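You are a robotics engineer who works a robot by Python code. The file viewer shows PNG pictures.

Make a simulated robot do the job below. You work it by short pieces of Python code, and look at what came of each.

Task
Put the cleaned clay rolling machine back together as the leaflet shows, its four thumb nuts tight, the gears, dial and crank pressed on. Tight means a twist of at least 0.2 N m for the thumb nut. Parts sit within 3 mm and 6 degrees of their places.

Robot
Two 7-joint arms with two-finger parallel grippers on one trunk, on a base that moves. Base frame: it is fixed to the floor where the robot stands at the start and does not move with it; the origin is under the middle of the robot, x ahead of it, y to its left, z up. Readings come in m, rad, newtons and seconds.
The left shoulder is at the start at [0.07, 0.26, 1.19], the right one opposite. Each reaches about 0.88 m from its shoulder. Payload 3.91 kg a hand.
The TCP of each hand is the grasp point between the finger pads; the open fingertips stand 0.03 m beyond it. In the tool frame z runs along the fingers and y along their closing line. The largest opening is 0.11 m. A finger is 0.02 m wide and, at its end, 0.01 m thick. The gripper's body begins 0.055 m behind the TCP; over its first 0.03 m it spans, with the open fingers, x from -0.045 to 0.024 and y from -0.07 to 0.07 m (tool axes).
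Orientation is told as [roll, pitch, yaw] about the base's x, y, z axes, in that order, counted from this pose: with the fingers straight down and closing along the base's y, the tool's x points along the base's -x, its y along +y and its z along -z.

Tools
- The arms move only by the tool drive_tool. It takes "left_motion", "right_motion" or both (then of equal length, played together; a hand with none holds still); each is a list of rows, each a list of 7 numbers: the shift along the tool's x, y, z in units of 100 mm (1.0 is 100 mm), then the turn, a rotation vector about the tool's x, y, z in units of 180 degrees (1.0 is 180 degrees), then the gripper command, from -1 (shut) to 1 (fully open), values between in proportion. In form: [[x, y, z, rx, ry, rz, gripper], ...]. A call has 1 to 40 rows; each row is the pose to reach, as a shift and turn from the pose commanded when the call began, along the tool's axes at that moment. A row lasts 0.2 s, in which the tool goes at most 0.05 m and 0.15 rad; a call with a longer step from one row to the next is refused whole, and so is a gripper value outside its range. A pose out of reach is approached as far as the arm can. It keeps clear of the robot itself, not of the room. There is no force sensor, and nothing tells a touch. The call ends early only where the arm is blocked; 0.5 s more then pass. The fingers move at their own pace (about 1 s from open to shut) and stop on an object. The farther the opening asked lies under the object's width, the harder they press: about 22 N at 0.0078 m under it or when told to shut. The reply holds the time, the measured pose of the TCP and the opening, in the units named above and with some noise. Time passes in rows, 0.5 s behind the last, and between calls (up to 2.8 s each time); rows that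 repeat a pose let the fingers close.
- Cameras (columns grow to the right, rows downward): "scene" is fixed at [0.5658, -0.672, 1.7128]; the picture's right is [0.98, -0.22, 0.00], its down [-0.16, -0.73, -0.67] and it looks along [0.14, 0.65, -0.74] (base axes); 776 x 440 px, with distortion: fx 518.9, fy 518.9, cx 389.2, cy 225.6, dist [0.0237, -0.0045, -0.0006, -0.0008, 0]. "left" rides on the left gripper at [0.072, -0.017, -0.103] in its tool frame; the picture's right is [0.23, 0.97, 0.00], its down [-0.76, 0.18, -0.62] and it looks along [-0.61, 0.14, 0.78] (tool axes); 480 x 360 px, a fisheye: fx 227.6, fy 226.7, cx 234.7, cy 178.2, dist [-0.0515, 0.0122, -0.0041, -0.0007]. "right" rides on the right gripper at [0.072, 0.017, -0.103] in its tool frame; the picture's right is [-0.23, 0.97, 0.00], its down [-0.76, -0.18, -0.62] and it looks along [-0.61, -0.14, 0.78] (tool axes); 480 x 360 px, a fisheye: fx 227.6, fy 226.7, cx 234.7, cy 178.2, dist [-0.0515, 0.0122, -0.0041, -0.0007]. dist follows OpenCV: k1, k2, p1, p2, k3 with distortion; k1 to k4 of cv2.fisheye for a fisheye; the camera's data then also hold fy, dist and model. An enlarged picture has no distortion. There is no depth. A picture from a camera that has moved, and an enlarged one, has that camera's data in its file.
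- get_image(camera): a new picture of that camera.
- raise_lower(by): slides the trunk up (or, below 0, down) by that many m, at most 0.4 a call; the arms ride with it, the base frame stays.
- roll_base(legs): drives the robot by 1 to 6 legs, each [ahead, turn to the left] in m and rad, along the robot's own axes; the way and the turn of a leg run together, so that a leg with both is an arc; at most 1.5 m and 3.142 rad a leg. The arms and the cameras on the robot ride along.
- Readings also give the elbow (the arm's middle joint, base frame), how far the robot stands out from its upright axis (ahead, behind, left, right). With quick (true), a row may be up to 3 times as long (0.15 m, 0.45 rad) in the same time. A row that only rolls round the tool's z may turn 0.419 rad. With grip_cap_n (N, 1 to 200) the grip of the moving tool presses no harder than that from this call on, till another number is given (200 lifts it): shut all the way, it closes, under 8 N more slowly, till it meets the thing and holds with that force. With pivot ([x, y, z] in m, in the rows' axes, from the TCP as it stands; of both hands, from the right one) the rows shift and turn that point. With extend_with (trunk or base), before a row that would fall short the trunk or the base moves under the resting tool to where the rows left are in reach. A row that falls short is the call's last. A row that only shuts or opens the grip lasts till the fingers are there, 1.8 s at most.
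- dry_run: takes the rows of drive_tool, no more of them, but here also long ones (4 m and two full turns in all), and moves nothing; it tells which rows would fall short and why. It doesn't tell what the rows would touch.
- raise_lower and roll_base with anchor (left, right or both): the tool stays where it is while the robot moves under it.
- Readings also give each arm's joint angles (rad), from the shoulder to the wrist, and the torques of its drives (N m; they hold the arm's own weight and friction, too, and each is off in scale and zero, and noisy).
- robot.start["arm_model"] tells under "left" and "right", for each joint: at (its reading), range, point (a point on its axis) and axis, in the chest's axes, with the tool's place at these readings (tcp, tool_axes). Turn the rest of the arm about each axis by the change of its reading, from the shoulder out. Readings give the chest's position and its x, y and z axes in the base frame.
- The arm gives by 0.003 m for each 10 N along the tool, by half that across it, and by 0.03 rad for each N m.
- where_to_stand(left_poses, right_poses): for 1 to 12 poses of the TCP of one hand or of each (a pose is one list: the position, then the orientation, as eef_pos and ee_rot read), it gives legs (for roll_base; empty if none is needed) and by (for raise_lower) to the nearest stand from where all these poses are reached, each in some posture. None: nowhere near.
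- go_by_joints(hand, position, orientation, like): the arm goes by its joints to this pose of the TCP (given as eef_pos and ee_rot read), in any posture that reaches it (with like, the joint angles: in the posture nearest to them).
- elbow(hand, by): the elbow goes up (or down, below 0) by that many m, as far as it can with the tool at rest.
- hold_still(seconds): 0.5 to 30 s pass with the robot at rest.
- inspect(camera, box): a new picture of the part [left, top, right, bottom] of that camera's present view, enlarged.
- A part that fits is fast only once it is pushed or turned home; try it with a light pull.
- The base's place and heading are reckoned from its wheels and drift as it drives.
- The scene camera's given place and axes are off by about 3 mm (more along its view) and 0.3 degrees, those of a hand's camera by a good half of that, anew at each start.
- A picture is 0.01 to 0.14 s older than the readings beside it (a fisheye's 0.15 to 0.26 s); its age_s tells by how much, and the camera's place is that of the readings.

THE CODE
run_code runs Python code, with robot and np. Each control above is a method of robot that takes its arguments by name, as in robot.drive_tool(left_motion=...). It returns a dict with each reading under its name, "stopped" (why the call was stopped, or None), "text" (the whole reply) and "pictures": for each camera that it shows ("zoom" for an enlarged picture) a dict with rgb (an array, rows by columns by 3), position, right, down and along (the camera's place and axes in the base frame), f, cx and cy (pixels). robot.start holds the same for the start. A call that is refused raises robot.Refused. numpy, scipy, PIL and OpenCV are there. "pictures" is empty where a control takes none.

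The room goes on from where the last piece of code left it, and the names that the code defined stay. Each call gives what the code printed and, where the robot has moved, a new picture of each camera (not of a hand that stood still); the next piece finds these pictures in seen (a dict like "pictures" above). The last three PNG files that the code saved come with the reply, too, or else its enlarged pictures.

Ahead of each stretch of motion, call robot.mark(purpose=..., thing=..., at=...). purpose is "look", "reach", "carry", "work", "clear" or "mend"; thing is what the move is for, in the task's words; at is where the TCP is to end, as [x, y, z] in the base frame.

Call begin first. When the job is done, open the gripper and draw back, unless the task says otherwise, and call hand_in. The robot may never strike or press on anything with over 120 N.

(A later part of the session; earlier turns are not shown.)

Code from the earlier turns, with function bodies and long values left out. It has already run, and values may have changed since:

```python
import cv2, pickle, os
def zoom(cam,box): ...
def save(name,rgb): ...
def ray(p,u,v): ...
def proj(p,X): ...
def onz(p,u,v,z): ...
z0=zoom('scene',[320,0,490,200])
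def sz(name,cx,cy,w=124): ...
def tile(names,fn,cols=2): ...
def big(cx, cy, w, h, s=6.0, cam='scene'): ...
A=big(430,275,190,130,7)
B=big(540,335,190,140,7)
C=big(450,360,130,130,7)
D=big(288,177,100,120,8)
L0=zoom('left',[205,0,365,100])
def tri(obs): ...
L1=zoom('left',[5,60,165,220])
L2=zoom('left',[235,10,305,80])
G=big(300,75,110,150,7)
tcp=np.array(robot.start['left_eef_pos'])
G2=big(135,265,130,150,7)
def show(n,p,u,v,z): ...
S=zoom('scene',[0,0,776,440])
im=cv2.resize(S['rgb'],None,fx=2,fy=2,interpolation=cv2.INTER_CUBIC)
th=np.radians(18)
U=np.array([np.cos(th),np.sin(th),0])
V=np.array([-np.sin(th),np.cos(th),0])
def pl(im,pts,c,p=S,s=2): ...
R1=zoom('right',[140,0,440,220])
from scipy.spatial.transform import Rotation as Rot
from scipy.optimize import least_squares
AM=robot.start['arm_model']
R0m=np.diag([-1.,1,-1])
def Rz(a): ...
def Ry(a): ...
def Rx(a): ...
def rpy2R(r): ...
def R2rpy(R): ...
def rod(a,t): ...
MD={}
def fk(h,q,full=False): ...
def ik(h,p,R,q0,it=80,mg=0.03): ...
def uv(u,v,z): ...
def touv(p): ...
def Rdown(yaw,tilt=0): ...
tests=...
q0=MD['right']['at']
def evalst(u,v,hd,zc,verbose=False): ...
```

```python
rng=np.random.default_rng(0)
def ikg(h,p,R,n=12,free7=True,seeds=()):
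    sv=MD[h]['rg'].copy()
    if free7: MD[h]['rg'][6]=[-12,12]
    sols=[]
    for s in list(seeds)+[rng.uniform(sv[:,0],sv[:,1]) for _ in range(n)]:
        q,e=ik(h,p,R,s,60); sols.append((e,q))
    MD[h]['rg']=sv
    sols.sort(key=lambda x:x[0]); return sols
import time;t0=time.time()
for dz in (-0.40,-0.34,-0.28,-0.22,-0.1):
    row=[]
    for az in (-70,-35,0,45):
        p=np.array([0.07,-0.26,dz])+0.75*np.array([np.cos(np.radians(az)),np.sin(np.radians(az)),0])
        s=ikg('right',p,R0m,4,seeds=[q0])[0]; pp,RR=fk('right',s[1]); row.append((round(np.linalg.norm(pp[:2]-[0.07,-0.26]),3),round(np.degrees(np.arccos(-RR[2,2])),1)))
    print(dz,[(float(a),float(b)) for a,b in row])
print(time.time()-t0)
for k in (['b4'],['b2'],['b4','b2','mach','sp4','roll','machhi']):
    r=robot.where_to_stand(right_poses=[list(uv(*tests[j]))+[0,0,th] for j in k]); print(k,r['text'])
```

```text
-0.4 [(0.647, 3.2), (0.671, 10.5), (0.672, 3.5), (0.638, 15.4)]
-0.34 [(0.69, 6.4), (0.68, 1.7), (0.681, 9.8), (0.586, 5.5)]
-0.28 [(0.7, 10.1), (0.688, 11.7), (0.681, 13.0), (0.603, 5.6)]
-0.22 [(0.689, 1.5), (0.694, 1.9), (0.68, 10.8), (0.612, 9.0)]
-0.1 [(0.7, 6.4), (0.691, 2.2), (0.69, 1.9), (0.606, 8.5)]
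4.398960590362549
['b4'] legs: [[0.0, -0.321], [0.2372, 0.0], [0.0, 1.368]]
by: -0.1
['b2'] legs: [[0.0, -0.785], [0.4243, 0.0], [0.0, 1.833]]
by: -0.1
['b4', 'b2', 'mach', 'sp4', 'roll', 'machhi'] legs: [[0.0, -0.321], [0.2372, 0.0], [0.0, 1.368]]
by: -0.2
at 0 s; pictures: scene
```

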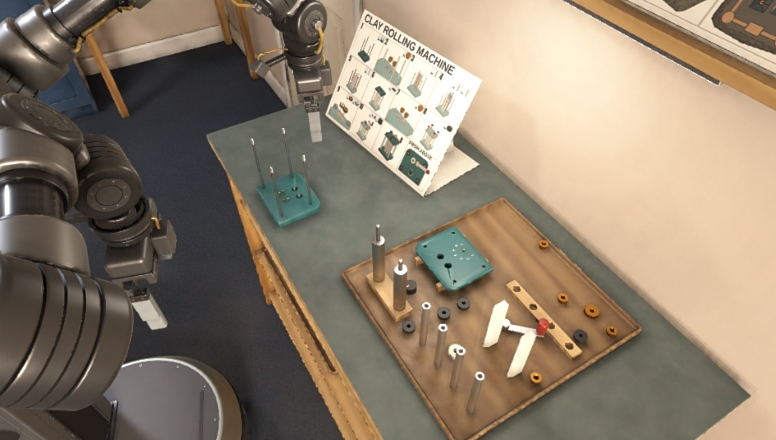

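```python
def vert(p,bot,top,zb):
    b=onz(p,*bot,zb); d=ray(p,*top)
    t=((b-p['position'])[:2]@d[:2])/(d[:2]@d[:2]); return b,p['position']+t*d
L3=zoom('left',[20,105,125,200]); save('L3.png',cv2.resize(L3['rgb'],None,fx=2,fy=2,interpolation=cv2.INTER_CUBIC))
for n,a,b in [('r1',(301,108),(183,372)),('r2',(460,352),(136,373))]: print(n,*tri([(A,*a),(L1,*b)]))
for n,a,b in [('sp1',(290,76),(105,368)),('sp2',(406,229),(72,371)),('sp3',(530,391),(40,374)),('sp4',(663,566),(8,376))]: print(n,*tri([(C,*a),(L1,*b)]))
print(vert(D,(336,843),(338,881),0.836))
for zt in (0.820,):
  for n,b,t in [('sp1',(264,340),(290,76)),('sp4',(596,803),(663,566))]: print(n,vert(C,b,t,zt))
  print('scr',vert(B,(268,574),(337,318),zt),vert(B,(433,780),(526,540),zt))
  print('rack',vert(A,(427,783),(426,752),zt))
  print('batten',vert(A,(720,577),(719,543),zt))
  print('hub',vert(B,(416,443),(427,403),zt))
  print('strip',vert(B,(882,660),(887,645),zt))
for pt in [(416,246),(447,280),(375,317),(337,318),(335,310),(352,282)]: print(touv(onz(B,*pt,0.94)))
for pt in [(606,459),(639,494),(565,537),(526,540),(524,531),(540,497)]: print(touv(onz(B,*pt,0.94)))
print('plate')
for pt in [(630,253),(827,160),(1040,395),(837,499),(738,325),(791,387),(866,137),(1085,374),(590,318),(738,505),(620,207),(800,126),(880,528),(1085,430)]: print(touv(onz(A,*pt,0.843)))
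```

```text
r1 [ 0.685  -0.0405  0.999 ] [0.36 0.36]
r2 [ 0.7113 -0.116   0.9824] [1.32 1.32]
sp1 [ 0.7387 -0.1983  0.9501] [1.91 1.91]
sp2 [ 0.7545 -0.2462  0.9501] [1.93 1.93]
sp3 [ 0.7703 -0.2938  0.9501] [1.9 1.9]
sp4 [ 0.7856 -0.3418  0.9498] [1.29 1.29]
(array([0.4955, 0.1608, 0.836 ]), array([0.4936, 0.1606, 0.8203]))
sp1 (array([ 0.7365, -0.1996,  0.82  ]), array([ 0.7366, -0.1997,  0.9509]))
sp4 (array([ 0.7842, -0.3429,  0.82  ]), array([ 0.784 , -0.3428,  0.9509]))
scr (array([ 0.8472, -0.2316,  0.82  ]), array([ 0.8471, -0.2315,  0.9477])) (array([ 0.8694, -0.298 ,  0.82  ]), array([ 0.87  , -0.2985,  0.946 ]))
rack (array([ 0.6972, -0.142 ,  0.82  ]), array([ 0.6968, -0.1419,  0.8363]))
batten (array([ 0.7978, -0.0923,  0.82  ]), array([ 0.7964, -0.0918,  0.837 ]))
hub (array([ 0.9014, -0.2018,  0.82  ]), array([ 0.9011, -0.2015,  0.8409]))
strip (array([ 0.9995, -0.2917,  0.82  ]), array([ 0.9991, -0.2912,  0.8276]))
[ 0.7687 -0.4718  0.94  ]
[ 0.769  -0.4838  0.94  ]
[ 0.7465 -0.4832  0.94  ]
[ 0.7382 -0.4786  0.94  ]
[ 0.7392 -0.4765  0.94  ]
[ 0.748  -0.4721  0.94  ]
[ 0.7694 -0.5435  0.94  ]
[ 0.7698 -0.5549  0.94  ]
[ 0.7469 -0.5548  0.94  ]
[ 0.7383 -0.5507  0.94  ]
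[ 0.7395 -0.5486  0.94  ]
[ 0.7488 -0.5434  0.94  ]
plate
[ 0.764  -0.2317  0.843 ]
[ 0.839  -0.2314  0.843 ]
[ 0.8398 -0.3408  0.843 ]
[ 0.765  -0.3412  0.843 ]
[ 0.7768 -0.2725  0.843 ]
[ 0.7771 -0.3003  0.843 ]
[ 0.8554 -0.2297  0.843 ]
[ 0.8564 -0.3413  0.843 ]
[ 0.7393 -0.2472  0.843 ]
[ 0.7387 -0.3282  0.843 ]
[ 0.7715 -0.2144  0.843 ]
[ 0.8399 -0.2151  0.843 ]
[ 0.7698 -0.3561  0.843 ]
[ 0.8434 -0.3581  0.843 ]
at 0 s; pictures: L3.png
```

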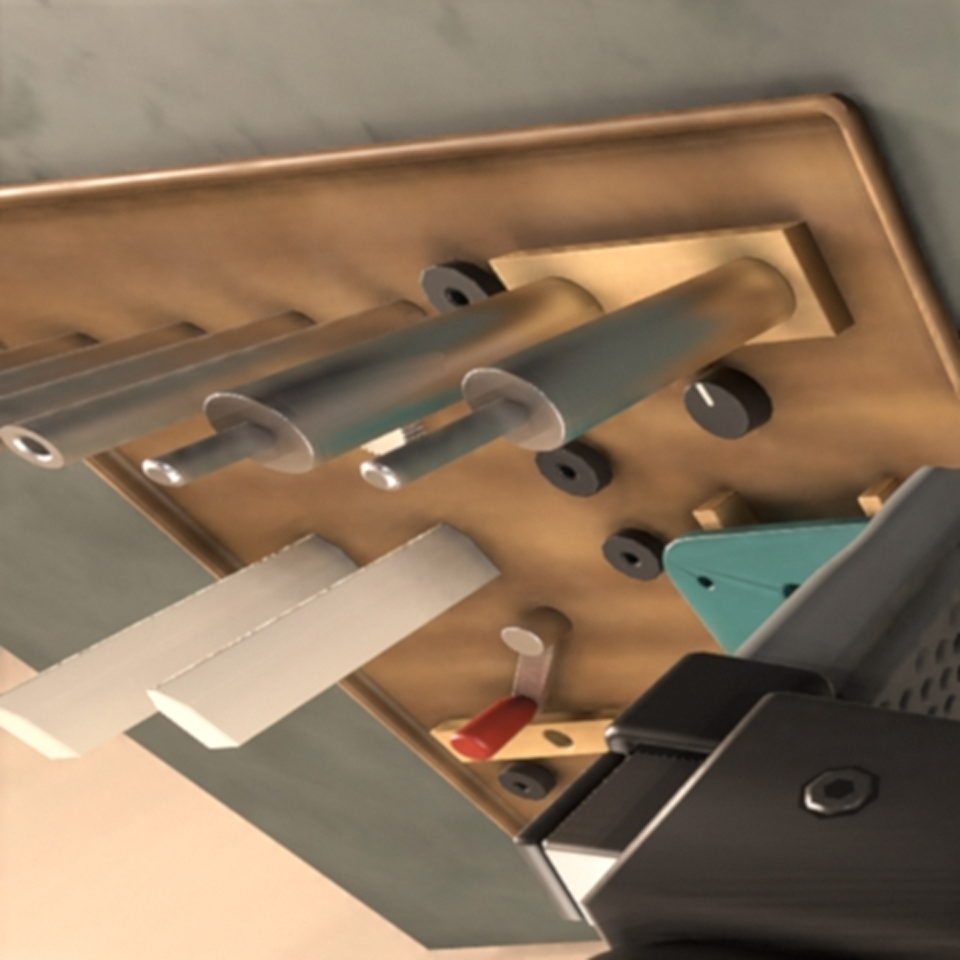

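```python
def ikb(h,p,R,q0,free7=True,mg=0.02):
    m=MD[h];lo=m['rg'][:,0]+mg;hi=m['rg'][:,1]-mg
    if free7: lo[6]=-12;hi[6]=12
    def f(q):
        pp,RR=fk(h,q); return np.r_[pp-p,0.5*Rot.from_matrix(RR@R.T).as_rotvec(),1e-4*(q-q0)]
    def J(q):
        pp,RR,P,Ax=fk(h,q,True); return np.vstack([np.cross(Ax,pp-P).T,0.5*Ax.T,1e-4*np.eye(7)])
    r=least_squares(f,np.clip(q0,lo+1e-4,hi-1e-4),J,bounds=(lo,hi),max_nfev=60)
    return r.x,np.linalg.norm(r.fun[:6])
# reach table for an upright hand: min/max radius by azimuth and height below the shoulder
seeds=[np.array(s) for s in ([2.1,0.5,-1.4,2.0,-1.3,0.6,-2.7],[1.5,0.8,-2.3,0.8,-1,0.8,-4],[1.8,1.5,-2.0,2.2,-1.2,0,-3],[1.5,0.0,-1.8,1.2,-1.3,0.3,-2.7])]
t0=time.time();TB={}
for dz in (-0.42,-0.34,-0.26,-0.18,-0.10,-0.02):
    s=''
    for az in (-85,-65,-45,-20,10,40):
        ok=[]
        for r_ in np.arange(0.22,0.72,0.02):
            if 0.38<r_<0.55: continue
            p=np.array([0.07,-0.26,dz])+r_*np.array([np.cos(np.radians(az)),np.sin(np.radians(az)),0])
            for sd in seeds:
                q,e=ikb('right',p,R0m,sd)
                if e<5e-4: ok.append(r_);break
        s+=' %d:[%.2f %.2f]'%(az,min(ok),max(ok)) if ok else ' %d:none'%az
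    print(dz,s)
print(time.time()-t0)
for px in [(720,86),(565,3)]:
    d=ray(S,*px)
    for uw in (1.05,1.1): print(touv(S['position']+d*(uw-S['position']@U)/(d@U)))
print(touv(onz(S,750,397,0.817)),touv(onz(S,470,140,0.817)))
print('leaflet',touv(onz(z0,430,436,0.817)),touv(onz(z0,211,255,0.817)),touv(onz(z0,552,363,0.817)))
```

```text
-0.42  -85:[0.22 0.64] -65:[0.22 0.64] -45:[0.22 0.62] -20:[0.22 0.62] 10:[0.22 0.62] 40:[0.22 0.56]
-0.34  -85:[0.26 0.66] -65:[0.26 0.64] -45:[0.26 0.64] -20:[0.26 0.62] 10:[0.26 0.62] 40:[0.26 0.58]
-0.26  -85:[0.28 0.68] -65:[0.28 0.62] -45:[0.38 0.62] -20:[0.30 0.62] 10:[0.28 0.64] 40:[0.28 0.58]
-0.18  -85:[0.30 0.68] -65:[0.30 0.38] -45:[0.56 0.62] -20:[0.30 0.62] 10:[0.30 0.62] 40:[0.30 0.58]
-0.1  -85:[0.28 0.68] -65:none -45:none -20:[0.28 0.60] 10:[0.28 0.60] 40:[0.28 0.56]
-0.02  -85:[0.56 0.66] -65:[0.56 0.58] -45:none -20:[0.26 0.38] 10:[0.24 0.58] 40:[0.24 0.56]
65.00469398498535
[ 1.05   -0.5027  1.3009]
[ 1.1    -0.481   1.2723]
[ 1.05   -0.1969  1.2957]
[ 1.1    -0.154   1.2667]
[ 1.0864 -0.7979  0.817 ] [1.0886 0.0387 0.817 ]
leaflet [ 0.8598 -0.0829  0.817 ] [0.7968 0.3371 0.817 ] [ 1.0483 -0.0541  0.817 ]
at 0 s; pictures: none, as the robot has not moved
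```

```python
for i in range(3):
    r=robot.get_image(camera='right'); print(r['text'],r['pictures']['right']['position'],r['pictures']['right']['along'],list(r.keys()))
hdw=th+np.radians(28); Bp=uv(0.17,-0.15,0); Rb=Rz(hdw)
print('stand',Bp,hdw)
CAM={'left':np.array([0.072,-0.017,-0.103]),'right':np.array([0.072,0.017,-0.103])}
def lookpose(tgt,az,el,dist,off=15):
    d=Rz(th+az)@np.array([np.cos(el),0,-np.sin(el)])
    cam=tgt-d*dist
    R=Rz(th+az)@Ry(-(np.pi/2-el)+np.radians(off))@R0m
    return cam-R@CAM['left'],R,cam
tgt=uv(0.575,0.07,0.92)
for az in (-35,-45,-55):
  for el in (25,32):
    p,R,cam=lookpose(tgt,np.radians(az),np.radians(el),0.36)
    pr=Rb.T@(p-Bp);Rr=Rb.T@R
    q,e=ikb('left',pr-[0,0,1.25],Rr,MD['left']['at'],False)
    print(az,el,touv(p),touv(cam),touv(R[:,2]),pr,round(e,4),np.round(q,2),fk('left',q,True)[2][3]+[0,0,1.25])
```

```text
taken [ 0.271  -0.1605  1.2247] [ 0.6073 -0.1389 -0.7822] ['stopped', 'text', 'taken', 'pictures']
taken [ 0.271  -0.1605  1.2247] [ 0.6073 -0.1389 -0.7822] ['stopped', 'text', 'taken', 'pictures']
taken [ 0.271  -0.1605  1.2247] [ 0.6073 -0.1389 -0.7822] ['stopped', 'text', 'taken', 'pictures']
stand [ 0.208  -0.0901  0.    ] 0.8028514559173916
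-35 25 [0.42   0.1993 1.0611] [0.3077 0.2571 1.0721] [ 0.6275 -0.4394 -0.6428] [0.3847 0.191  1.0611] 0.0197 [ 2.15  1.03 -2.55  2.49 -0.17 -0.23  1.55] [0.2581 0.5763 1.3435]
-35 32 [0.4353 0.1885 1.0845] [0.3249 0.2451 1.1108] [ 0.5587 -0.3912 -0.7314] [0.3932 0.1743 1.0845] 0.0172 [ 2.31  0.83 -2.55  2.49 -0.25 -0.2   1.82] [0.2855 0.5281 1.4108]
-45 25 [0.4448 0.2242 1.0611] [0.3443 0.3007 1.0721] [ 0.5417 -0.5417 -0.6428] [0.4183 0.2014 1.0611] 0.0 [ 1.52  1.19 -1.58  2.37 -0.67  0.03  1.47] [0.2397 0.5995 1.2414]
-45 32 [0.458  0.211  1.0845] [0.3591 0.2859 1.1108] [ 0.4822 -0.4822 -0.7314] [0.4238 0.1835 1.0845] 0.0 [ 1.62  1.06 -1.5   2.38 -0.88  0.04  1.67] [0.2821 0.5747 1.2633]
-55 25 [0.4736 0.2445 1.0611] [0.3879 0.3373 1.0721] [ 0.4394 -0.6275 -0.6428] [0.4532 0.2058 1.0611] 0.0 [ 1.66  1.11 -1.76  2.16 -0.63  0.29  1.29] [0.2664 0.5847 1.2625]
-55 32 [0.4843 0.2292 1.0845] [0.3999 0.3201 1.1108] [ 0.3912 -0.5587 -0.7314] [0.4555 0.1872 1.0845] 0.0 [ 1.65  1.01 -1.56  2.18 -0.87  0.25  1.42] [0.2967 0.564  1.2686]
at 0 s; pictures: none, as the robot has not moved
```

```python
def boxd(P,lo,hi):
    d=np.maximum(np.array(lo)-P,P-np.array(hi)); return np.linalg.norm(np.maximum(d,0),axis=1)+np.minimum(d.max(1),0)
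def capd(P,a,b,r):
    a=np.array(a);b=np.array(b);t=np.clip((P-a)@(b-a)/((b-a)@(b-a)+1e-12),0,1); return np.linalg.norm(P-a-t[:,None]*(b-a),axis=1)-r
def handd(P,w,sgn=1):
    Q=P.copy();Q[:,1]=np.abs(Q[:,1]);r=np.hypot(P[:,0],P[:,1])
    return {'tip':boxd(Q,[-.0102,w/2,0.004],[.0102,w/2+.010,.03]),'fing':boxd(Q,[-.0125,w/2,-.062],[.0125,w/2+.016,0.006]),
     'body':boxd(P,[-.025,-.057,-.104],[.025,.057,-.055]),'side':boxd(P,[-.046,-.02,-.115],[-.02,.02,-.066]),
     'flange':boxd(np.c_[r,P[:,2]],[-1,-.17],[.037,-.104]),'cam':capd(P,[.083,.02*sgn,-.116],[.083,.02*sgn,-.117],.024),
     'stalk':capd(P,[.034,.008*sgn,-.13],[.08,.02*sgn,-.118],.009),'wrist':capd(P,[0,0,-.2],[0,0,-.21],.06)}
def col(x,y,z0,z1,r,step=0.003):
    z=np.arange(z0,z1+1e-9,step); return np.c_[np.full_like(z,x),np.full_like(z,y),z,np.full_like(z,r)]
def clearance(p,R,w,obs,sgn=1):
    P=(obs[:,:3]-p)@R; d=handd(P,w,sgn); best=min(((v-obs[:,3]).min(),k) for k,v in d.items()); return best
mrods=np.vstack([col(x,y,0,0.151,0.003) for x in(-.037,.037) for y in(-.055,.055)])
mpins=np.vstack([col(x,y,0,0.008,0.002,0.002) for x in(-.013,-.003) for y in(-.014,.014)])
for hy in (-0.0138,0.0138):
    print('hole',hy)
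    for tilt in (0,8,15,-8,-15):
        s=''
        for yaw in range(-330,30,15):
            R=Rdown(np.radians(yaw),np.radians(tilt)); tip=np.array([0.0246,hy,0.001+0.01*abs(np.sin(np.radians(tilt)))])
            c=min(clearance(tip-R[:,2]*0.03+[0,0,dz],R,0.023,mrods) for dz in np.arange(0,0.06,0.01))
            if c[0]>0.004: s+=' %d:%.0f(%s)'%(yaw,c[0]*1000,c[1][:2])
        print(tilt,s)
print(Rdown(0,0.3)[:,2])
for px in [(122,116),(228,45),(252,78),(355,98)]: print(touv(onz(S,*px,0)))
```

```text
hole -0.0138
0 
8  -210:6(bo)
15 
-8  -135:4(bo) -120:8(si) -75:7(st) -60:7(si)
-15  -30:4(st)
hole 0.0138
0 
8  -150:6(bo) -120:7(bo) -45:4(bo)
15  -150:6(bo)
-8  -330:6(bo) -270:6(si) -225:4(bo)
-15  -330:6(bo)
[-0.2955  0.     -0.9553]
[0.2767 1.9411 0.    ]
[1.0213 2.3753 0.    ]
[1.0173 1.9364 0.    ]
[1.4448 1.4481 0.    ]
at 0 s; pictures: none, as the robot has not moved
```

```python
mrods2=np.vstack([col(x,y,0.0,0.151,0.003,0.004) for x in(-.037,.037) for y in(-.055,.055)])
for hy in (-0.0138,0.0138):
    res=[]
    for roll in (0,):
      for tilt in range(-30,31,2):
        for yaw in range(-360,0,4):
            R=Rdown(np.radians(yaw),np.radians(tilt))@Rx(np.radians(roll)); tip=np.array([0.0246,hy,0.002+0.008*abs(np.sin(np.radians(tilt)))])
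            c=clearance(tip-R[:,2]*0.03,R,0.023,mrods2)
            if c[0]>0.005: res.append((round(c[0]*1000,1),yaw,tilt,c[1]))
    res.sort(reverse=True); seen_=[]
    print('hole',hy)
    for r_ in res:
        if all(abs(r_[1]-s[1])>20 or abs(r_[2]-s[2])>10 for s in seen_): seen_.append(r_);print(r_)
```

```text
hole -0.0138
(np.float64(10.9), -280, 4, 'side')
(np.float64(10.3), -124, -8, 'side')
(np.float64(8.5), -72, -10, 'flange')
(np.float64(8.4), -176, -30, 'body')
(np.float64(8.4), -356, 30, 'body')
(np.float64(7.8), -256, 4, 'stalk')
(np.float64(5.3), -28, -16, 'body')
(np.float64(5.3), -208, 8, 'body')
hole 0.0138
(np.float64(12.3), -120, 4, 'flange')
(np.float64(9.0), -52, 8, 'body')
(np.float64(9.0), -232, -8, 'body')
(np.float64(8.4), -184, -30, 'body')
(np.float64(8.0), -4, 30, 'cam')
(np.float64(7.6), -280, -8, 'side')
(np.float64(5.5), -360, 30, 'body')
(np.float64(5.3), -152, 20, 'body')
(np.float64(5.3), -152, 8, 'body')
(np.float64(5.3), -332, -2, 'body')
(np.float64(5.3), -332, -14, 'body')
at 0 s; pictures: none, as the robot has not moved
```

```python
from scipy.interpolate import PchipInterpolator
CMD={h:[np.array(robot.start[h+'_eef_pos']),rpy2R(robot.start[h+'_ee_rot']),1.0] for h in('left','right')}
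LAST={'r':robot.start}
def gw(w): return float(np.clip(w/0.11*2-1,-1,1))
def rows_from(h,poses):
    p0,Rr0,_=CMD[h];out=[];prev=np.zeros(3)
    for p,R,g in poses:
        rv=Rot.from_matrix(Rr0.T@R).as_rotvec();a=np.linalg.norm(rv)
        if a>1e-6:
            alt=rv*(1-2*np.pi/a)
            if np.linalg.norm(alt-prev)<np.linalg.norm(rv-prev): rv=alt
        prev=rv
        out.append([float(x) for x in np.r_[Rr0.T@(p-p0)*10,rv/np.pi,g]])
    return out
def timed(fn,vmax=0.044,wmax=0.135,v0=0.012,v1=0.006,acc=0.012,N=400):
    # fn(s)->(p,R,g); returns poses with eased speed
    ss=np.linspace(0,1,N+1);P=[fn(s) for s in ss]
    d=np.array([max(np.linalg.norm(b[0]-a[0]),Rot.from_matrix(a[1].T@b[1]).magnitude()*vmax/wmax,1e-7) for a,b in zip(P[:-1],P[1:])])
    L=np.r_[0,np.cumsum(d)];m=(L[1:]+L[:-1])/2
    v=np.minimum(vmax,np.minimum(np.sqrt(v0**2+2*acc*m),np.sqrt(v1**2+2*acc*(L[-1]-m))))
    T=np.r_[0,np.cumsum(d/v)];n=max(1,int(np.ceil(T[-1])))
    return [fn(s) for s in np.interp(np.arange(1,n+1)/n*T[-1],T,ss)]
def line(h,p,R=None,g=None,start=None,**kw):
    p0,Ra,g0=start or CMD[h]; R=Ra if R is None else R; g=g0 if g is None else g
    rv=Rot.from_matrix(Ra.T@R).as_rotvec();p=np.array(p,float)
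    return timed(lambda s:(p0+(p-p0)*s,Ra@Rot.from_rotvec(rv*s).as_matrix(),g0+(g-g0)*s),**kw)
def meas(r,h): return np.array(r[h+'_eef_pos']),rpy2R(r[h+'_ee_rot'])
def report(r,hs=('right',)):
    for h in hs:
        p,R=meas(r,h)
        print(h,'t',r['time'],'uv',touv(p),'err mm',np.round(touv(p-CMD[h][0])*1000,1),'rot mrad',np.round(touv(Rot.from_matrix(R@CMD[h][1].T).as_rotvec())*1000,1),'w',r[h+'_gripper_width'],'chest',r['chest position'][2])
        print('   q',r[h+'_joint angles'],'tq',r[h+'_joint torques'],'elb',touv(np.array(r[h+'_elbow'])))
    if r['stopped']: print('STOPPED',r['stopped'],r['text'])
def drive(right=None,left=None,dry=False,quiet=False,**kw):
    a={};hs=[]
    if right: a['right_motion']=rows_from('right',right);hs.append('right')
    if left: a['left_motion']=rows_from('left',left);hs.append('left')
    if dry:
        r=robot.dry_run(**a);print('dry',len(right or left),r['text']);return r
    r=robot.drive_tool(**a,**kw);LAST['r']=r
    if right: CMD['right']=list(right[-1])
    if left: CMD['left']=list(left[-1])
    if not quiet or r['stopped']: report(r,hs)
    return r
hdw=th+np.radians(30); Bp=uv(0.173,-0.15,0); Rb=Rz(hdw)
p,R,cam=lookpose(tgt,np.radians(-50),np.radians(25),0.43)
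print(touv(p),touv(cam))
pr=Rb.T@(p-Bp);Rr=Rb.T@R;print(pr,R2rpy(Rr))
print(ikb('left',pr-[0,0,1.19],Rr,MD['left']['at'],False),ikb('left',pr-[0,0,1.35],Rr,MD['left']['at'],False))
lp=line('left',pr,Rr); r=drive(left=lp,dry=True); print(r.keys())
```

```text
[0.418  0.2836 1.0907] [0.3245 0.3685 1.1017]
[0.4289 0.253  1.0907] [-0.     -0.8727 -1.3963]
(array([ 1.6405,  1.264 , -1.3521,  2.232 , -0.9033,  0.463 ,  1.4278]), np.float64(1.4099027323072258e-06)) (array([ 1.5874,  1.2246, -1.9399,  2.1483, -0.5033,  0.2464,  1.094 ]), np.float64(3.2917207547998065e-06))
dry 15 every row is in reach
dict_keys(['stopped', 'text', 'every row is in reach', 'pictures'])
at 0 s; pictures: scene
```

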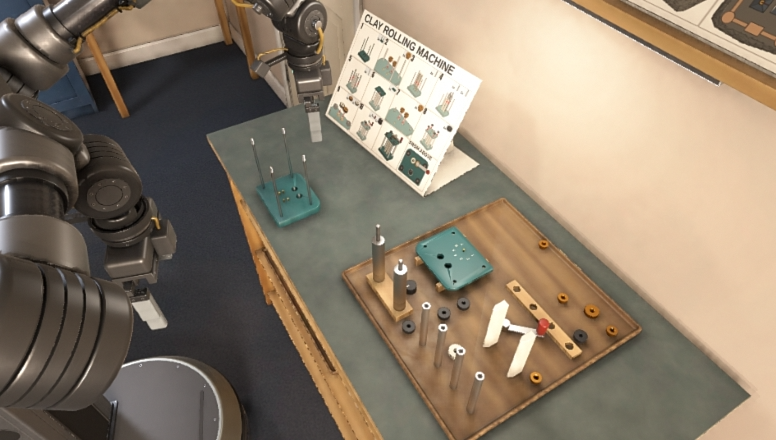

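```python
E=big(544,244,100,56,7)
L4=zoom('left',[215,0,265,85]); L5=zoom('left',[295,0,365,90])
robot.mark(purpose='clear',thing='left hand away from the clay rolling machine',at=[float(x) for x in pr])
r=drive(left=lp)
a1=float(np.arctan2(Bp[1],Bp[0])); d=float(np.linalg.norm(Bp))
print(a1,d,hdw-a1, r['stands out'])
```

```text
left t 3.5 uv [0.4863 0.1099 1.0908] err mm [0.1 1.9 0.1] rot mrad [ 0.1 -3.9 -4.1] w 0.1099 chest 1.1896
   q [2.04, 1.262, -1.866, 2.236, -0.721, 0.471, 1.433] tq [13.07, -5.41, 7.65, 0.29, 1.55, -0.12, -0.09] elb [0.3828 0.5197 1.2476]
-0.40015145525182844 0.2289737976275888 1.2379094962091066 [0.499, 0.284, 0.685, 0.493]
at 3 s; pictures: scene, left, 057_zoom.png, 058_zoom.png, 059_zoom.png
```

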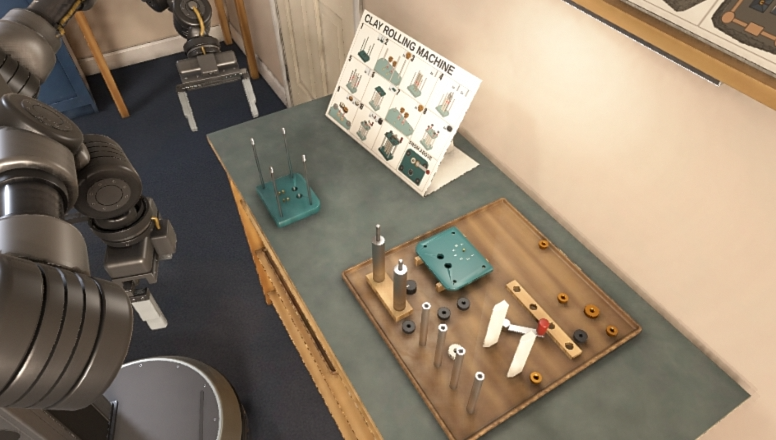

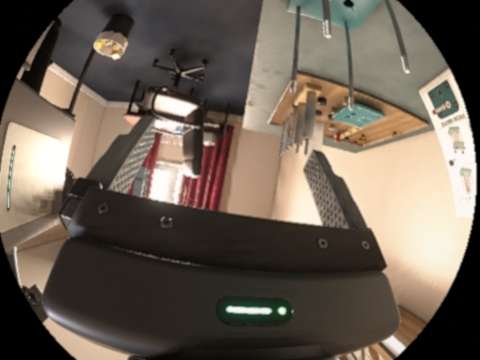

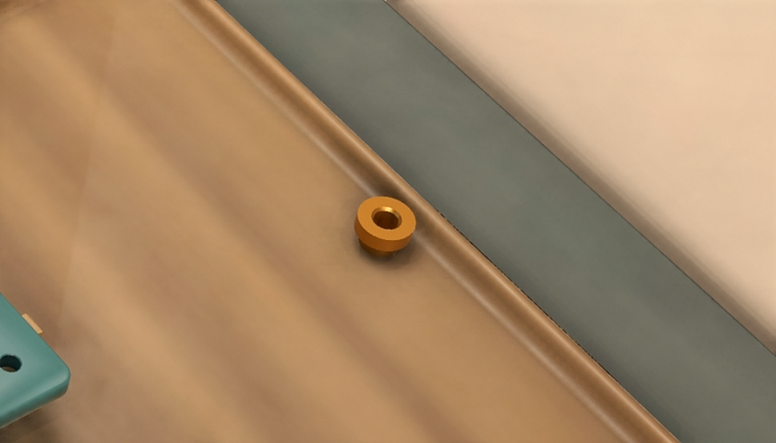

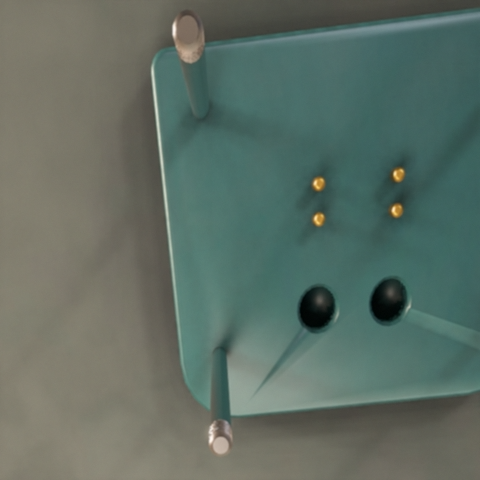

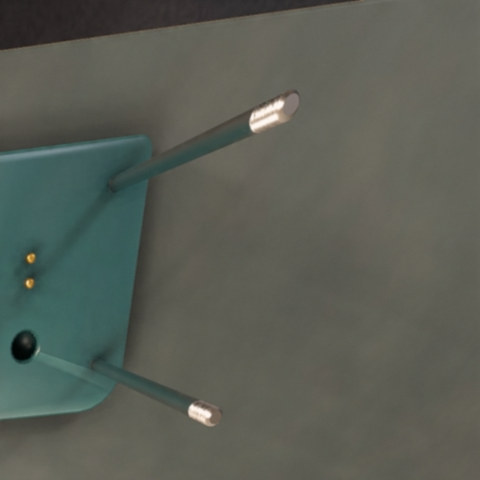

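```python
pe=Rb@CMD['right'][0]+Bp
robot.mark(purpose='reach',thing='bush on the tray',at=[float(x) for x in pe])
r=robot.roll_base(legs=[[0,a1],[d,0],[0,hdw-a1]]); LAST['r']=r
print(r['text'])
```

```text
time: 9.6
left_eef_pos: [0.3334, 0.3898, 1.0913]
left_ee_rot: [0.0, -0.874, -0.603]
left_gripper_width: 0.1099
left_joint angles: [2.035, 1.262, -1.862, 2.234, -0.719, 0.473, 1.436]
left_joint torques: [13.3, -5.74, 8.08, -0.28, 1.46, -0.07, -0.04]
left_elbow: [-0.0834, 0.4808, 1.2469]
right_eef_pos: [0.5804, 0.0282, 1.122]
right_ee_rot: [0.001, -0.001, 0.795]
right_gripper_width: 0.1099
right_joint angles: [2.124, 0.525, -1.403, 2.436, -1.461, 0.644, -2.723]
right_joint torques: [15.11, -1.09, 5.12, -4.64, 0.23, 0.07, -0.04]
right_elbow: [0.7682, -0.1355, 1.3763]
trunk travel left (down, up): [-0.7, 0.24]
robot x, y, heading: [0.2127, -0.0978, 0.799]
stands out: [0.499, 0.284, 0.684, 0.493]
chest position: [0.2128, -0.0941, 1.1906]
chest axes: [[0.7002, 0.7139, -0.0002], [-0.7139, 0.7002, 0.0004], [0.0004, -0.0001, 1.0]]
at 10 s; pictures: scene, right, left
```

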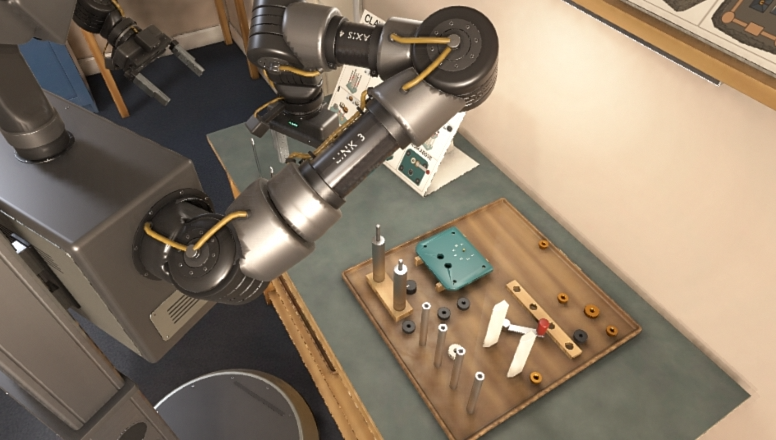

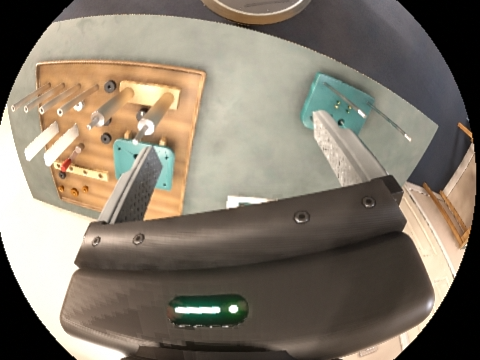

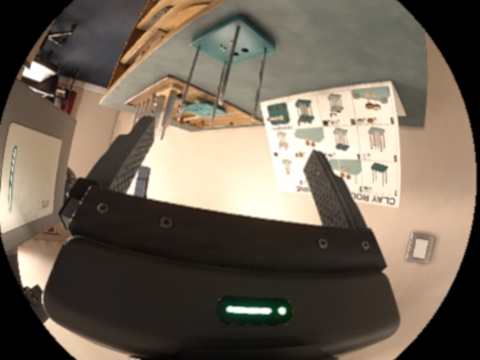

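```python
KF=np.array([-0.0515,0.0122,-0.0041,-0.0007])
def rawproj(cam,p,X):
    d=np.asarray(X)-p['position'];x,y,z=d@p['right'],d@p['down'],d@p['along']
    if cam=='scene':
        a,b=x/z,y/z;r2=a*a+b*b;k=1+0.0237*r2-0.0045*r2*r2; return np.array([389.2+518.9*a*k,225.6+518.9*b*k])
    r=np.hypot(x,y);t=np.arctan2(r,z);td=t*(1+KF[0]*t**2+KF[1]*t**4+KF[2]*t**6+KF[3]*t**8)
    return np.array([234.7+227.6*td*x/r,178.2+226.7*td*y/r])
def look(cam,X,span,px=640,up=(0,0,1),aspect=1.0,tilepx=None):
    """upright virtual view centred on X, span metres wide; mosaic of enlargements"""
    X=np.array(X,float);raw=robot.get_image(camera=cam)['pictures'][cam]
    c=raw['position'];al=X-c;dist=np.linalg.norm(al);al/=dist
    rt=np.cross(al,np.array(up,float));rt/=np.linalg.norm(rt);dn=np.cross(al,rt)
    W=px;H=int(px*aspect);f=px*dist/span
    P=dict(position=c,right=rt,down=dn,along=al,f=f,cx=(W-1)/2,cy=(H-1)/2,cam=cam,t=LAST['r']['time'],raw={k:raw[k] for k in('position','right','down','along')})
    cs=np.array([rawproj(cam,raw,X+rt*a*span/2+dn*b*span*aspect/2) for a in(-1,0,1) for b in(-1,0,1)])
    lo=cs.min(0)-1;hi=cs.max(0)+1
    Wm,Hm=(776,440) if cam=='scene' else (480,360)
    lo=np.clip(lo,0,[Wm,Hm]);hi=np.clip(hi,0,[Wm,Hm])
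    tw,thh=(110,60) if cam=='scene' else (tilepx or 56,tilepx or 56)
    nx=max(1,int(np.ceil((hi[0]-lo[0])/tw)));ny=max(1,int(np.ceil((hi[1]-lo[1])/thh)))
    gx,gy=np.meshgrid(np.arange(W),np.arange(H))
    Dv=al+rt*((gx-P['cx'])/f)[...,None]+dn*((gy-P['cy'])/f)[...,None]
    acc=np.zeros((H,W,3));ws=np.zeros((H,W,1));sx=(hi[0]-lo[0])/nx;sy=(hi[1]-lo[1])/ny
    for j in range(ny):
        for i in range(nx):
            b=[lo[0]+i*sx-3,lo[1]+j*sy-3,lo[0]+(i+1)*sx+4,lo[1]+(j+1)*sy+4]
            b=np.clip(b,0,[Wm,Hm,Wm,Hm])
            try: t=zoom(cam,b)
            except robot.Refused as e: print('refused',b,e);continue
            z=Dv@t['along'];mx=(t['cx']+t['f']*(Dv@t['right'])/z).astype(np.float32);my=(t['cy']+t['f']*(Dv@t['down'])/z).astype(np.float32)
            im=cv2.remap(t['rgb'],mx,my,cv2.INTER_CUBIC)
            m=np.clip(np.minimum(np.minimum(mx-1,my-1),np.minimum(t['rgb'].shape[1]-2-mx,t['rgb'].shape[0]-2-my)),0,30)[...,None]*(t['f']/1000)**4
            acc+=im*m;ws+=m
    P['rgb']=np.clip(acc/np.maximum(ws,1e-9),0,255).astype(np.uint8)
    return P
r=LAST['r']
for h in('left','right'):
    p,R=meas(r,h);c=robot.get_image(camera=h)['pictures'][h]
    print(h,R.T@(c['position']-p),R.T@c['right'],R.T@c['down'],R.T@c['along'])
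    CMD[h]=[p,R,1.0]
V1=look('left',uv(0.57,0.07,0.91),0.21,900); save('V1.png',V1['rgb'])
V2=look('right',uv(0.57,0.07,0.90),0.23,900); save('V2.png',V2['rgb'])
V3=look('right',uv(0.74,-0.40,0.87),0.42,1300,aspect=0.75); save('V3.png',V3['rgb'])
```

```text
left [ 0.0734 -0.0161 -0.1036] [ 0.2281  0.9737 -0.0005] [-0.7611  0.1779 -0.6238] [-0.6072  0.1427  0.7817]
right [ 0.0726  0.0182 -0.1047] [-0.2269  0.9739 -0.0013] [-0.761  -0.1782 -0.6238] [-0.6078 -0.1406  0.7816]
at 10 s; pictures: V1.png, V2.png, V3.png
```

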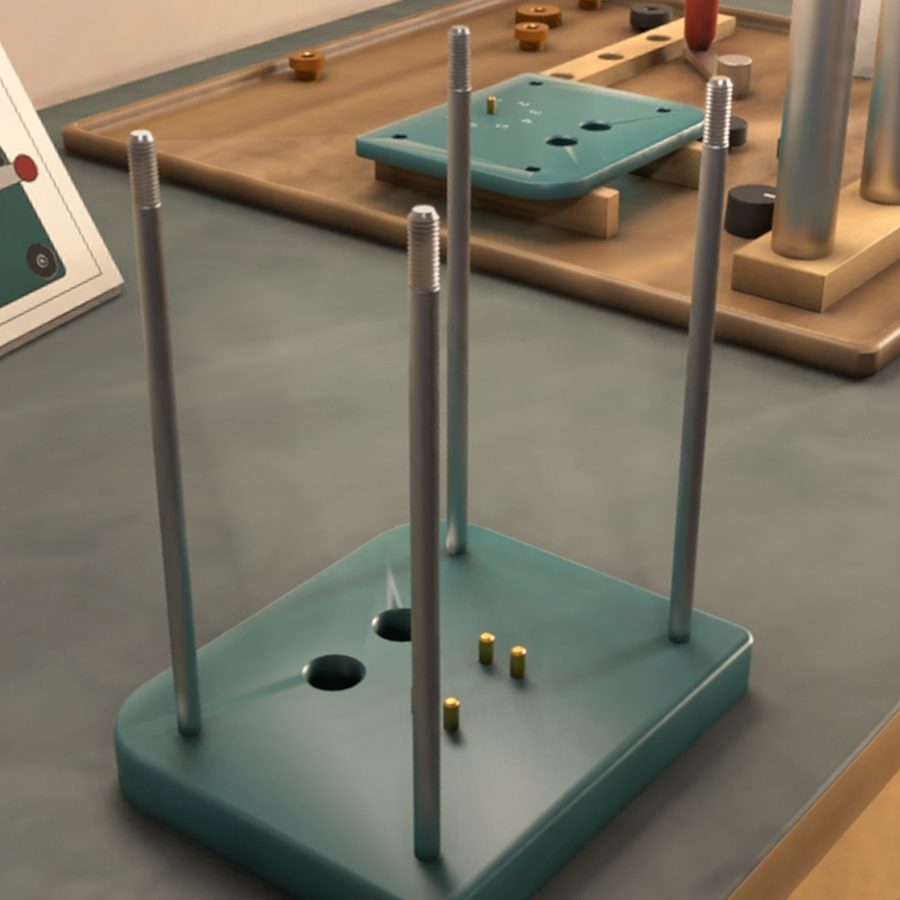

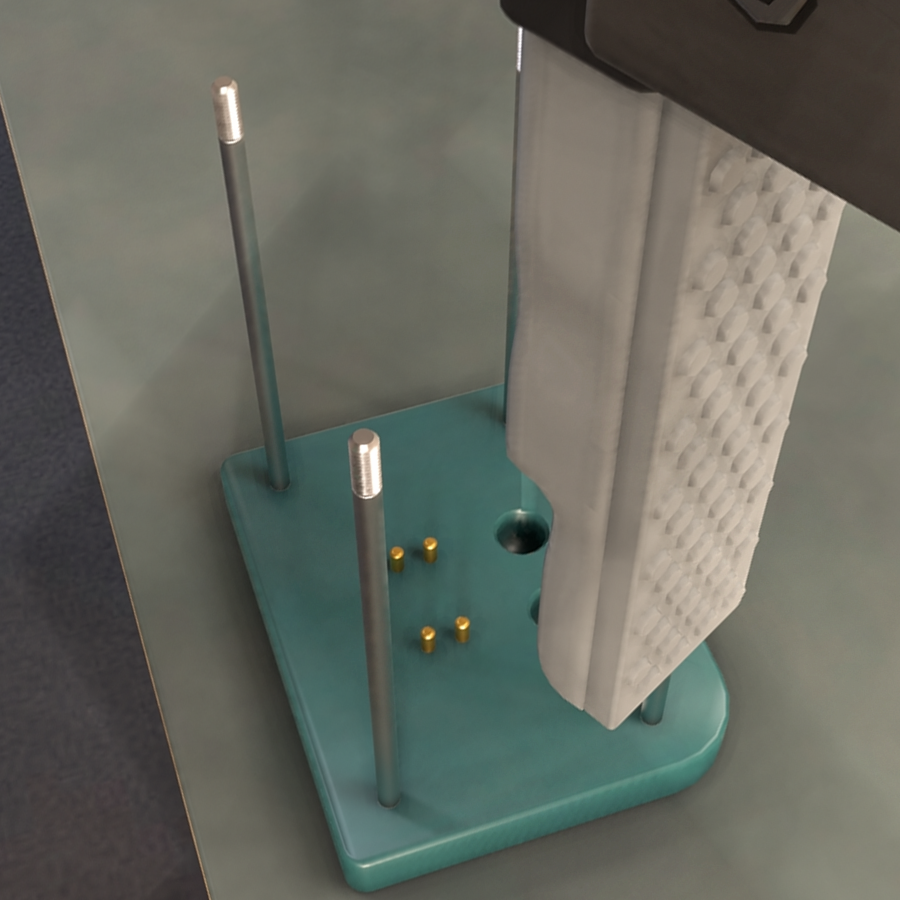

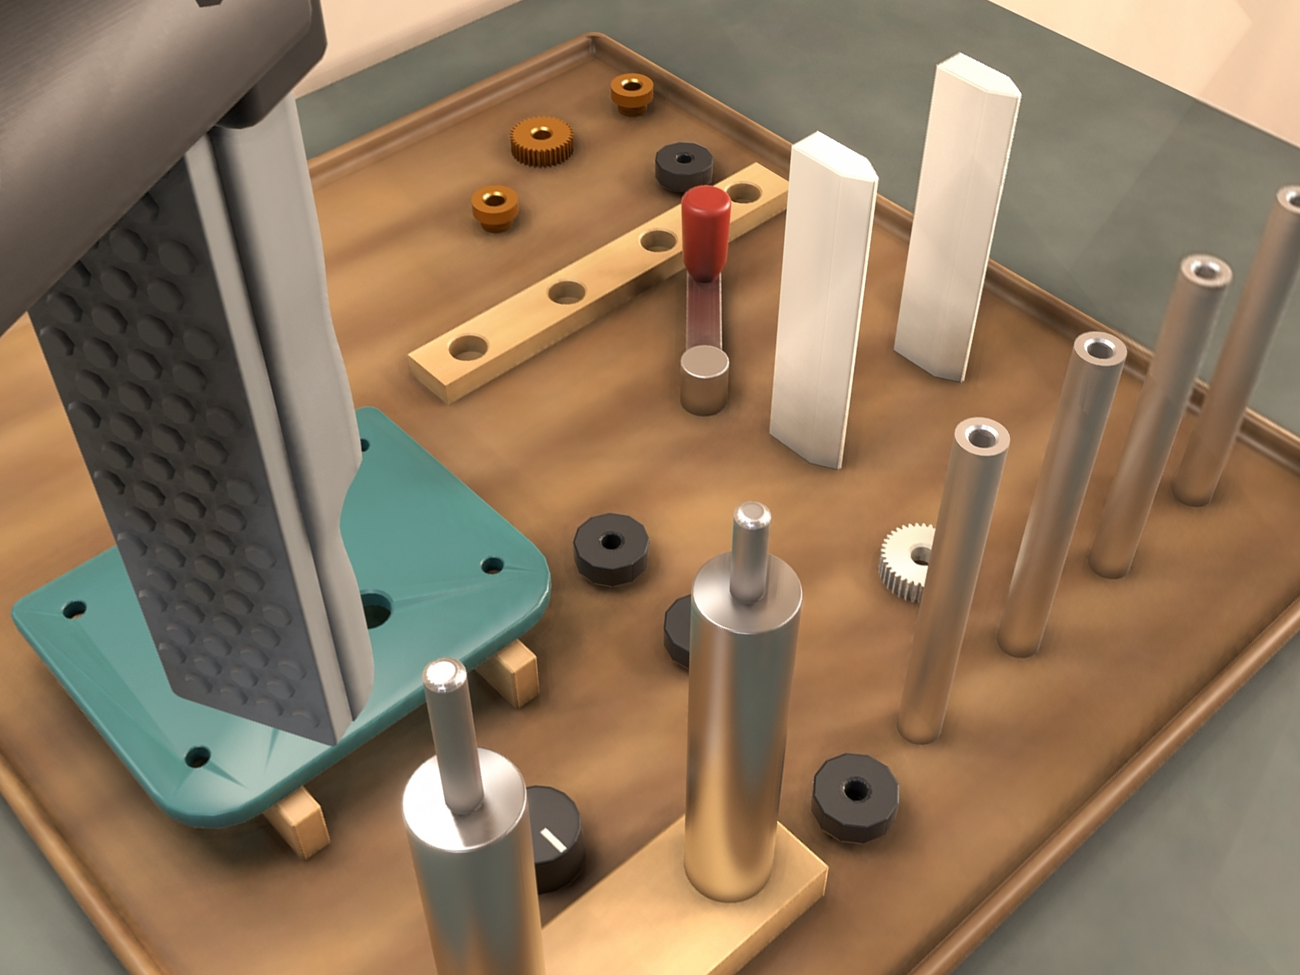

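```python
for P in (A,B,C,D,E): P['cam']='scene';P['t']=0;P['raw']={k:P[k] for k in('position','right','down','along')}
for P in (L0,L2,L3,L4,L5): P['cam']='left';P['t']=0;P['raw']={k:P[k] for k in('position','right','down','along')}
OBS=[]
def add(P,**k):
    for n,v in k.items(): OBS.append([P,n,np.array(v[:2],float),v[2] if len(v)>2 else 1.0])
add(D,FL=(111,171),FR=(262,397),BL=(361,87),BR=(522,302),hL=(450,575),hR=(488.5,631.5),pLf=(330.5,601),pLb=(361.5,589),pRf=(367.5,659),pRb=(399.5,646))
add(V1,BL=(141,135),FL=(423,211),BR=(459,31),FR=(719,81),hL=(334,672),pRb=(486,636),pRf=(518,649),pLf=(451,701),pl1=(532,169),pl2=(399,136),pl3=(536,83),pl4=(663,110),b4=(307,55),b1=(532,27),hub=(734,60),pin=(491,98),ph1=(562,141),ph2=(596,126))
add(V2,FL=(224,82),FR=(364,436),hL=(522,531),pLf=(397,551),pLb=(430,542),pRf=(428,631),pRb=(462,621))
add(V3,r1=(444,674),r2=(752,513),sp1=(982,436),sp2=(1100,348),sp3=(1206,270),b1=(494,198),b2=(632,84),gearB=(542,133),nut4=(684,157),nut3=(611,540),nut1=(856,789),hub=(704,361),pl1=(197,756),pl2=(74,609),pl4=(492,566))
add(L4,FR=(187,25),BR=(221,445),pRf=(318,183),pRb=(318,218),pLf=(398,174),pLb=(396,210),hR=(318,308),hL=(389,300))
add(L5,FL=(291,104),BL=(214,417))
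add(A,r1=(301,107),r2=(460,351),nut1=(515,810),nut3=(899,649),pl1=(630,253),pl2=(827,160),pl3=(1040,395),pl4=(837,499),ph1=(738,325),ph2=(791,387),pin=(902,274))
add(C,sp1=(290,76),sp2=(406,229),sp3=(530,391))
add(B,b1=(825,226),b2=(1164,453),gearB=(1027,317),nut4=(948,491),hub=(427,403))
add(E,b4=(349,193))
CAL={'scene':np.zeros(6),'left':np.zeros(6),'right':np.zeros(6),'drift':np.zeros(3)}
PT={}
def cor(P,cal=None,dv=None):
    cal=cal or CAL;raw=P['raw'];d=cal[P['cam']]
    if dv is not None: d=d+dv
    M=np.c_[raw['right'],raw['down'],raw['along']]
    Rw=Rot.from_rotvec(M@d[3:]).as_matrix();pos=raw['position']+M@d[:3]
    if P['cam']!='scene' and P['t']==0:
        dd=cal['drift'];Rd=Rz(dd[2]);pos=Rd@pos+[dd[0],dd[1],0];Rw=Rd@Rw
    Q=dict(P);Q['position']=pos
    for k in('right','down','along'):Q[k]=Rw@P[k]
    return Q
def pxsig(P,u):
    x=(u-[P['cx'],P['cy']])/P['f']
    return P['f']*({'scene':0.00025,'left':0.0006,'right':0.0006}[P['cam']])*(1+x@x)
VN={}
def ba(extra=None,verbose=True,vs=(0.0004,0.0007)):
    names=sorted({o[1] for o in OBS})
    for n in names:
        if n not in PT: PT[n]=tri([(cor(o[0]),*o[2]) for o in OBS if o[1]==n])[0]
    views=sorted({(o[0]['cam'],o[0]['t']) for o in OBS if o[0]['cam']!='scene'})
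    x0=np.r_[CAL['scene'],CAL['left'],CAL['right'],CAL['drift'],np.concatenate([VN.get(v,np.zeros(6)) for v in views]),np.concatenate([PT[n] for n in names])]
    pri=np.r_[[.004,.004,.006,.008,.008,.008],[.002,.002,.003,.004,.004,.004]*2,[.01,.01,.015],([vs[0]]*3+[vs[1]]*3)*len(views)]
    Ps=list({id(o[0]):o[0] for o in OBS}.values());k0=len(pri)
    grp=[(P,[names.index(o[1]) for o in OBS if o[0] is P],np.array([o[2] for o in OBS if o[0] is P]),np.array([pxsig(P,o[2])*o[3] for o in OBS if o[0] is P])) for P in Ps]
    def un(x): return {'scene':x[:6],'left':x[6:12],'right':x[12:18],'drift':x[18:21]},{v:x[21+6*i:27+6*i] for i,v in enumerate(views)},x[k0:].reshape(-1,3)
    def f(x):
        cal,vn,X=un(x);out=[]
        for P,ix,uvs,sg in grp: out.append(((proj(cor(P,cal,vn.get((P['cam'],P['t']))),X[ix])-uvs)/sg[:,None]).ravel())
        out.append(x[:k0]/pri)
        if extra: out.append(extra(dict(zip(names,X)),cal))
        return np.concatenate(out)
    s=least_squares(f,x0,x_scale=0.001,loss='soft_l1',f_scale=2)
    cal,vn,X=un(s.x);CAL.update(cal);VN.update(vn);PT.update(dict(zip(names,X)))
    cov=np.linalg.inv(s.jac.T@s.jac);sd=np.sqrt(np.diag(cov))
    if verbose:
        for i,k in enumerate(('scene','left','right')): print(k,np.round(CAL[k]*1000,1),'+-',np.round(sd[6*i:6*i+6]*1000,1))
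        print('drift',CAL['drift']*1000,'cost',s.cost,len(s.fun))
        k=0
        for P,ix,uvs,sg in grp:
            for i in ix:
                e=s.fun[k:k+2];k+=2
                if np.hypot(*e)>2.5: print('outlier',P['cam'],P['t'],names[i],np.round(e,1))
    return dict(zip(names,sd[k0:].reshape(-1,3)))
def flat(X,cal):
    o=[]
    for g in (['FL','FR','BL','BR'],['hL','hR'],['pLf','pLb','pRf','pRb'],['pl1','pl2','pl3','pl4','ph1','ph2'],['sp1','sp2','sp3'],['b1','b2','b4'],['nut1','nut3','nut4']):
        z=np.array([X[n][2] for n in g if n in X]); o+=list((z-z.mean())/0.0002)
    return np.array(o)
sd=ba(flat)
for n in PT: print(n,touv(PT[n]),np.round(sd[n]*1000,1))
```

```text
scene [-3.9  1.5  2.5  2.1  6.7  1.2] +- [2.8 2.3 4.4 1.9 2.  1.7]
left [-0.8 -0.2 -2.4  0.6  0.4 -0.9] +- [1.7 1.5 1.4 1.5 1.8 1.8]
right [-1.2  2.1  1.8 -0.1  3.   0.1] +- [1.6 1.5 1.9 1.8 1.9 1.6]
drift [ 0.7749  1.2438 -2.6148] cost 15.517899507244035 224
BL [0.6096 0.1203 0.9898] [1.7 1.5 1.6]
BR [0.6101 0.0129 0.9897] [1.7 1.5 1.6]
FL [0.5358 0.1204 0.9898] [1.6 1.5 1.6]
FR [0.5358 0.0125 0.9898] [1.6 1.5 1.6]
b1 [ 0.9338 -0.483   0.8403] [3.1 2.5 2. ]
b2 [ 0.9611 -0.5859  0.8403] [3.4 2.9 2. ]
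b4 [ 0.9971 -0.3572  0.8403] [3.2 2.3 2. ]
gearB [ 0.9641 -0.5337  0.8359] [3.3 2.7 2.1]
hL [0.5978 0.0804 0.8391] [1.7 1.5 1.8]
hR [0.5979 0.0528 0.8389] [1.7 1.5 1.8]
hub [ 0.7943 -0.4728  0.8461] [2.7 2.5 2. ]
nut1 [ 0.6323 -0.3805  0.8396] [2.1 2.2 1.9]
nut3 [ 0.7545 -0.3918  0.8396] [2.5 2.3 1.9]
nut4 [ 0.9022 -0.5641  0.8396] [3.1 2.8 1.9]
pLb [0.57   0.0802 0.8469] [1.6 1.5 1.8]
pLf [0.56   0.0803 0.8468] [1.6 1.5 1.8]
pRb [0.57   0.0523 0.8469] [1.7 1.5 1.8]
pRf [0.56   0.0522 0.8469] [1.6 1.5 1.8]
ph1 [ 0.7743 -0.2803  0.8544] [2.4 2.  1.9]
ph2 [ 0.7744 -0.3078  0.8544] [2.4 2.  1.9]
pin [ 0.8244 -0.294   0.8618] [2.5 2.  1.9]
pl1 [ 0.7621 -0.2401  0.8544] [2.3 1.9 1.9]
pl2 [ 0.836  -0.24    0.8544] [2.5 1.9 1.9]
pl3 [ 0.8363 -0.3479  0.8544] [2.6 2.2 1.9]
pl4 [ 0.7623 -0.348   0.8543] [2.4 2.1 1.9]
r1 [ 0.6391 -0.2544  1.0035] [2.  1.8 1.7]
r2 [ 0.6393 -0.3343  0.9878] [2.1 2.  1.7]
sp1 [ 0.6396 -0.4194  0.9541] [2.2 2.3 1.7]
sp2 [ 0.6397 -0.4694  0.9541] [2.2 2.4 1.7]
sp3 [ 0.6397 -0.5192  0.9541] [2.3 2.6 1.7]
at 10 s; pictures: none, as the robot has not moved
```

```python
def mount(h):
    s=1 if h=='right' else -1
    al=np.array([-0.6072,-0.1419*s,0.7818]);al/=np.linalg.norm(al);rt=np.cross([0,0,1],al)*-1;rt/=np.linalg.norm(rt);dn=np.cross(al,rt)
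    return np.array([0.0724,0.0169*s,-0.1034]),np.c_[rt,dn,al]
print(mount('right')[1].T)
def tcp(h='right'):
    c=robot.get_image(camera=h)['pictures'][h];g,M=mount(h)
    Mw=np.c_[c['right'],c['down'],c['along']];u_,_,vt=np.linalg.svd(Mw);R=u_@vt@M.T
    return c['position']-R@g,R
p,R=tcp();print(p,R2rpy(R))
F1=look('right',p+R@[0,0.057,0.022],0.04,600,up=-R[:,2]);F2=look('right',p+R@[0,-0.057,0.022],0.04,600,up=-R[:,2])
def draw(P,items,corr=True,im=None):
    im=P['rgb'].copy() if im is None else im;Q=cor(P) if corr else P
    for it in items:
        pts,c=it if isinstance(it,tuple) else (it,(0,255,0))
        pts=np.atleast_2d(pts);q=proj(Q,pts)
        if len(q)==1: cv2.drawMarker(im,tuple(int(round(a)) for a in q[0]),c,cv2.MARKER_CROSS,9,1)
        else: cv2.polylines(im,[np.int32(np.round(q*16))],False,c,1,cv2.LINE_AA,4)
    return im
def pad(p,R,y): return np.array([p+R@[x,y,z] for x,z in((.01,0),(.01,.03),(-.01,.03),(-.01,0))])
save('F.png',np.hstack([draw(F1,[pad(p,R,.055)]),draw(F2,[pad(p,R,-.055)])]))
```

```text
[[-0.2276  0.9738 -0.    ]
 [-0.7613 -0.1779 -0.6235]
 [-0.6072 -0.1419  0.7818]]
[0.5793 0.0292 1.1233] [ 0.0022 -0.0016  0.7956]
at 10 s; pictures: F.png
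```

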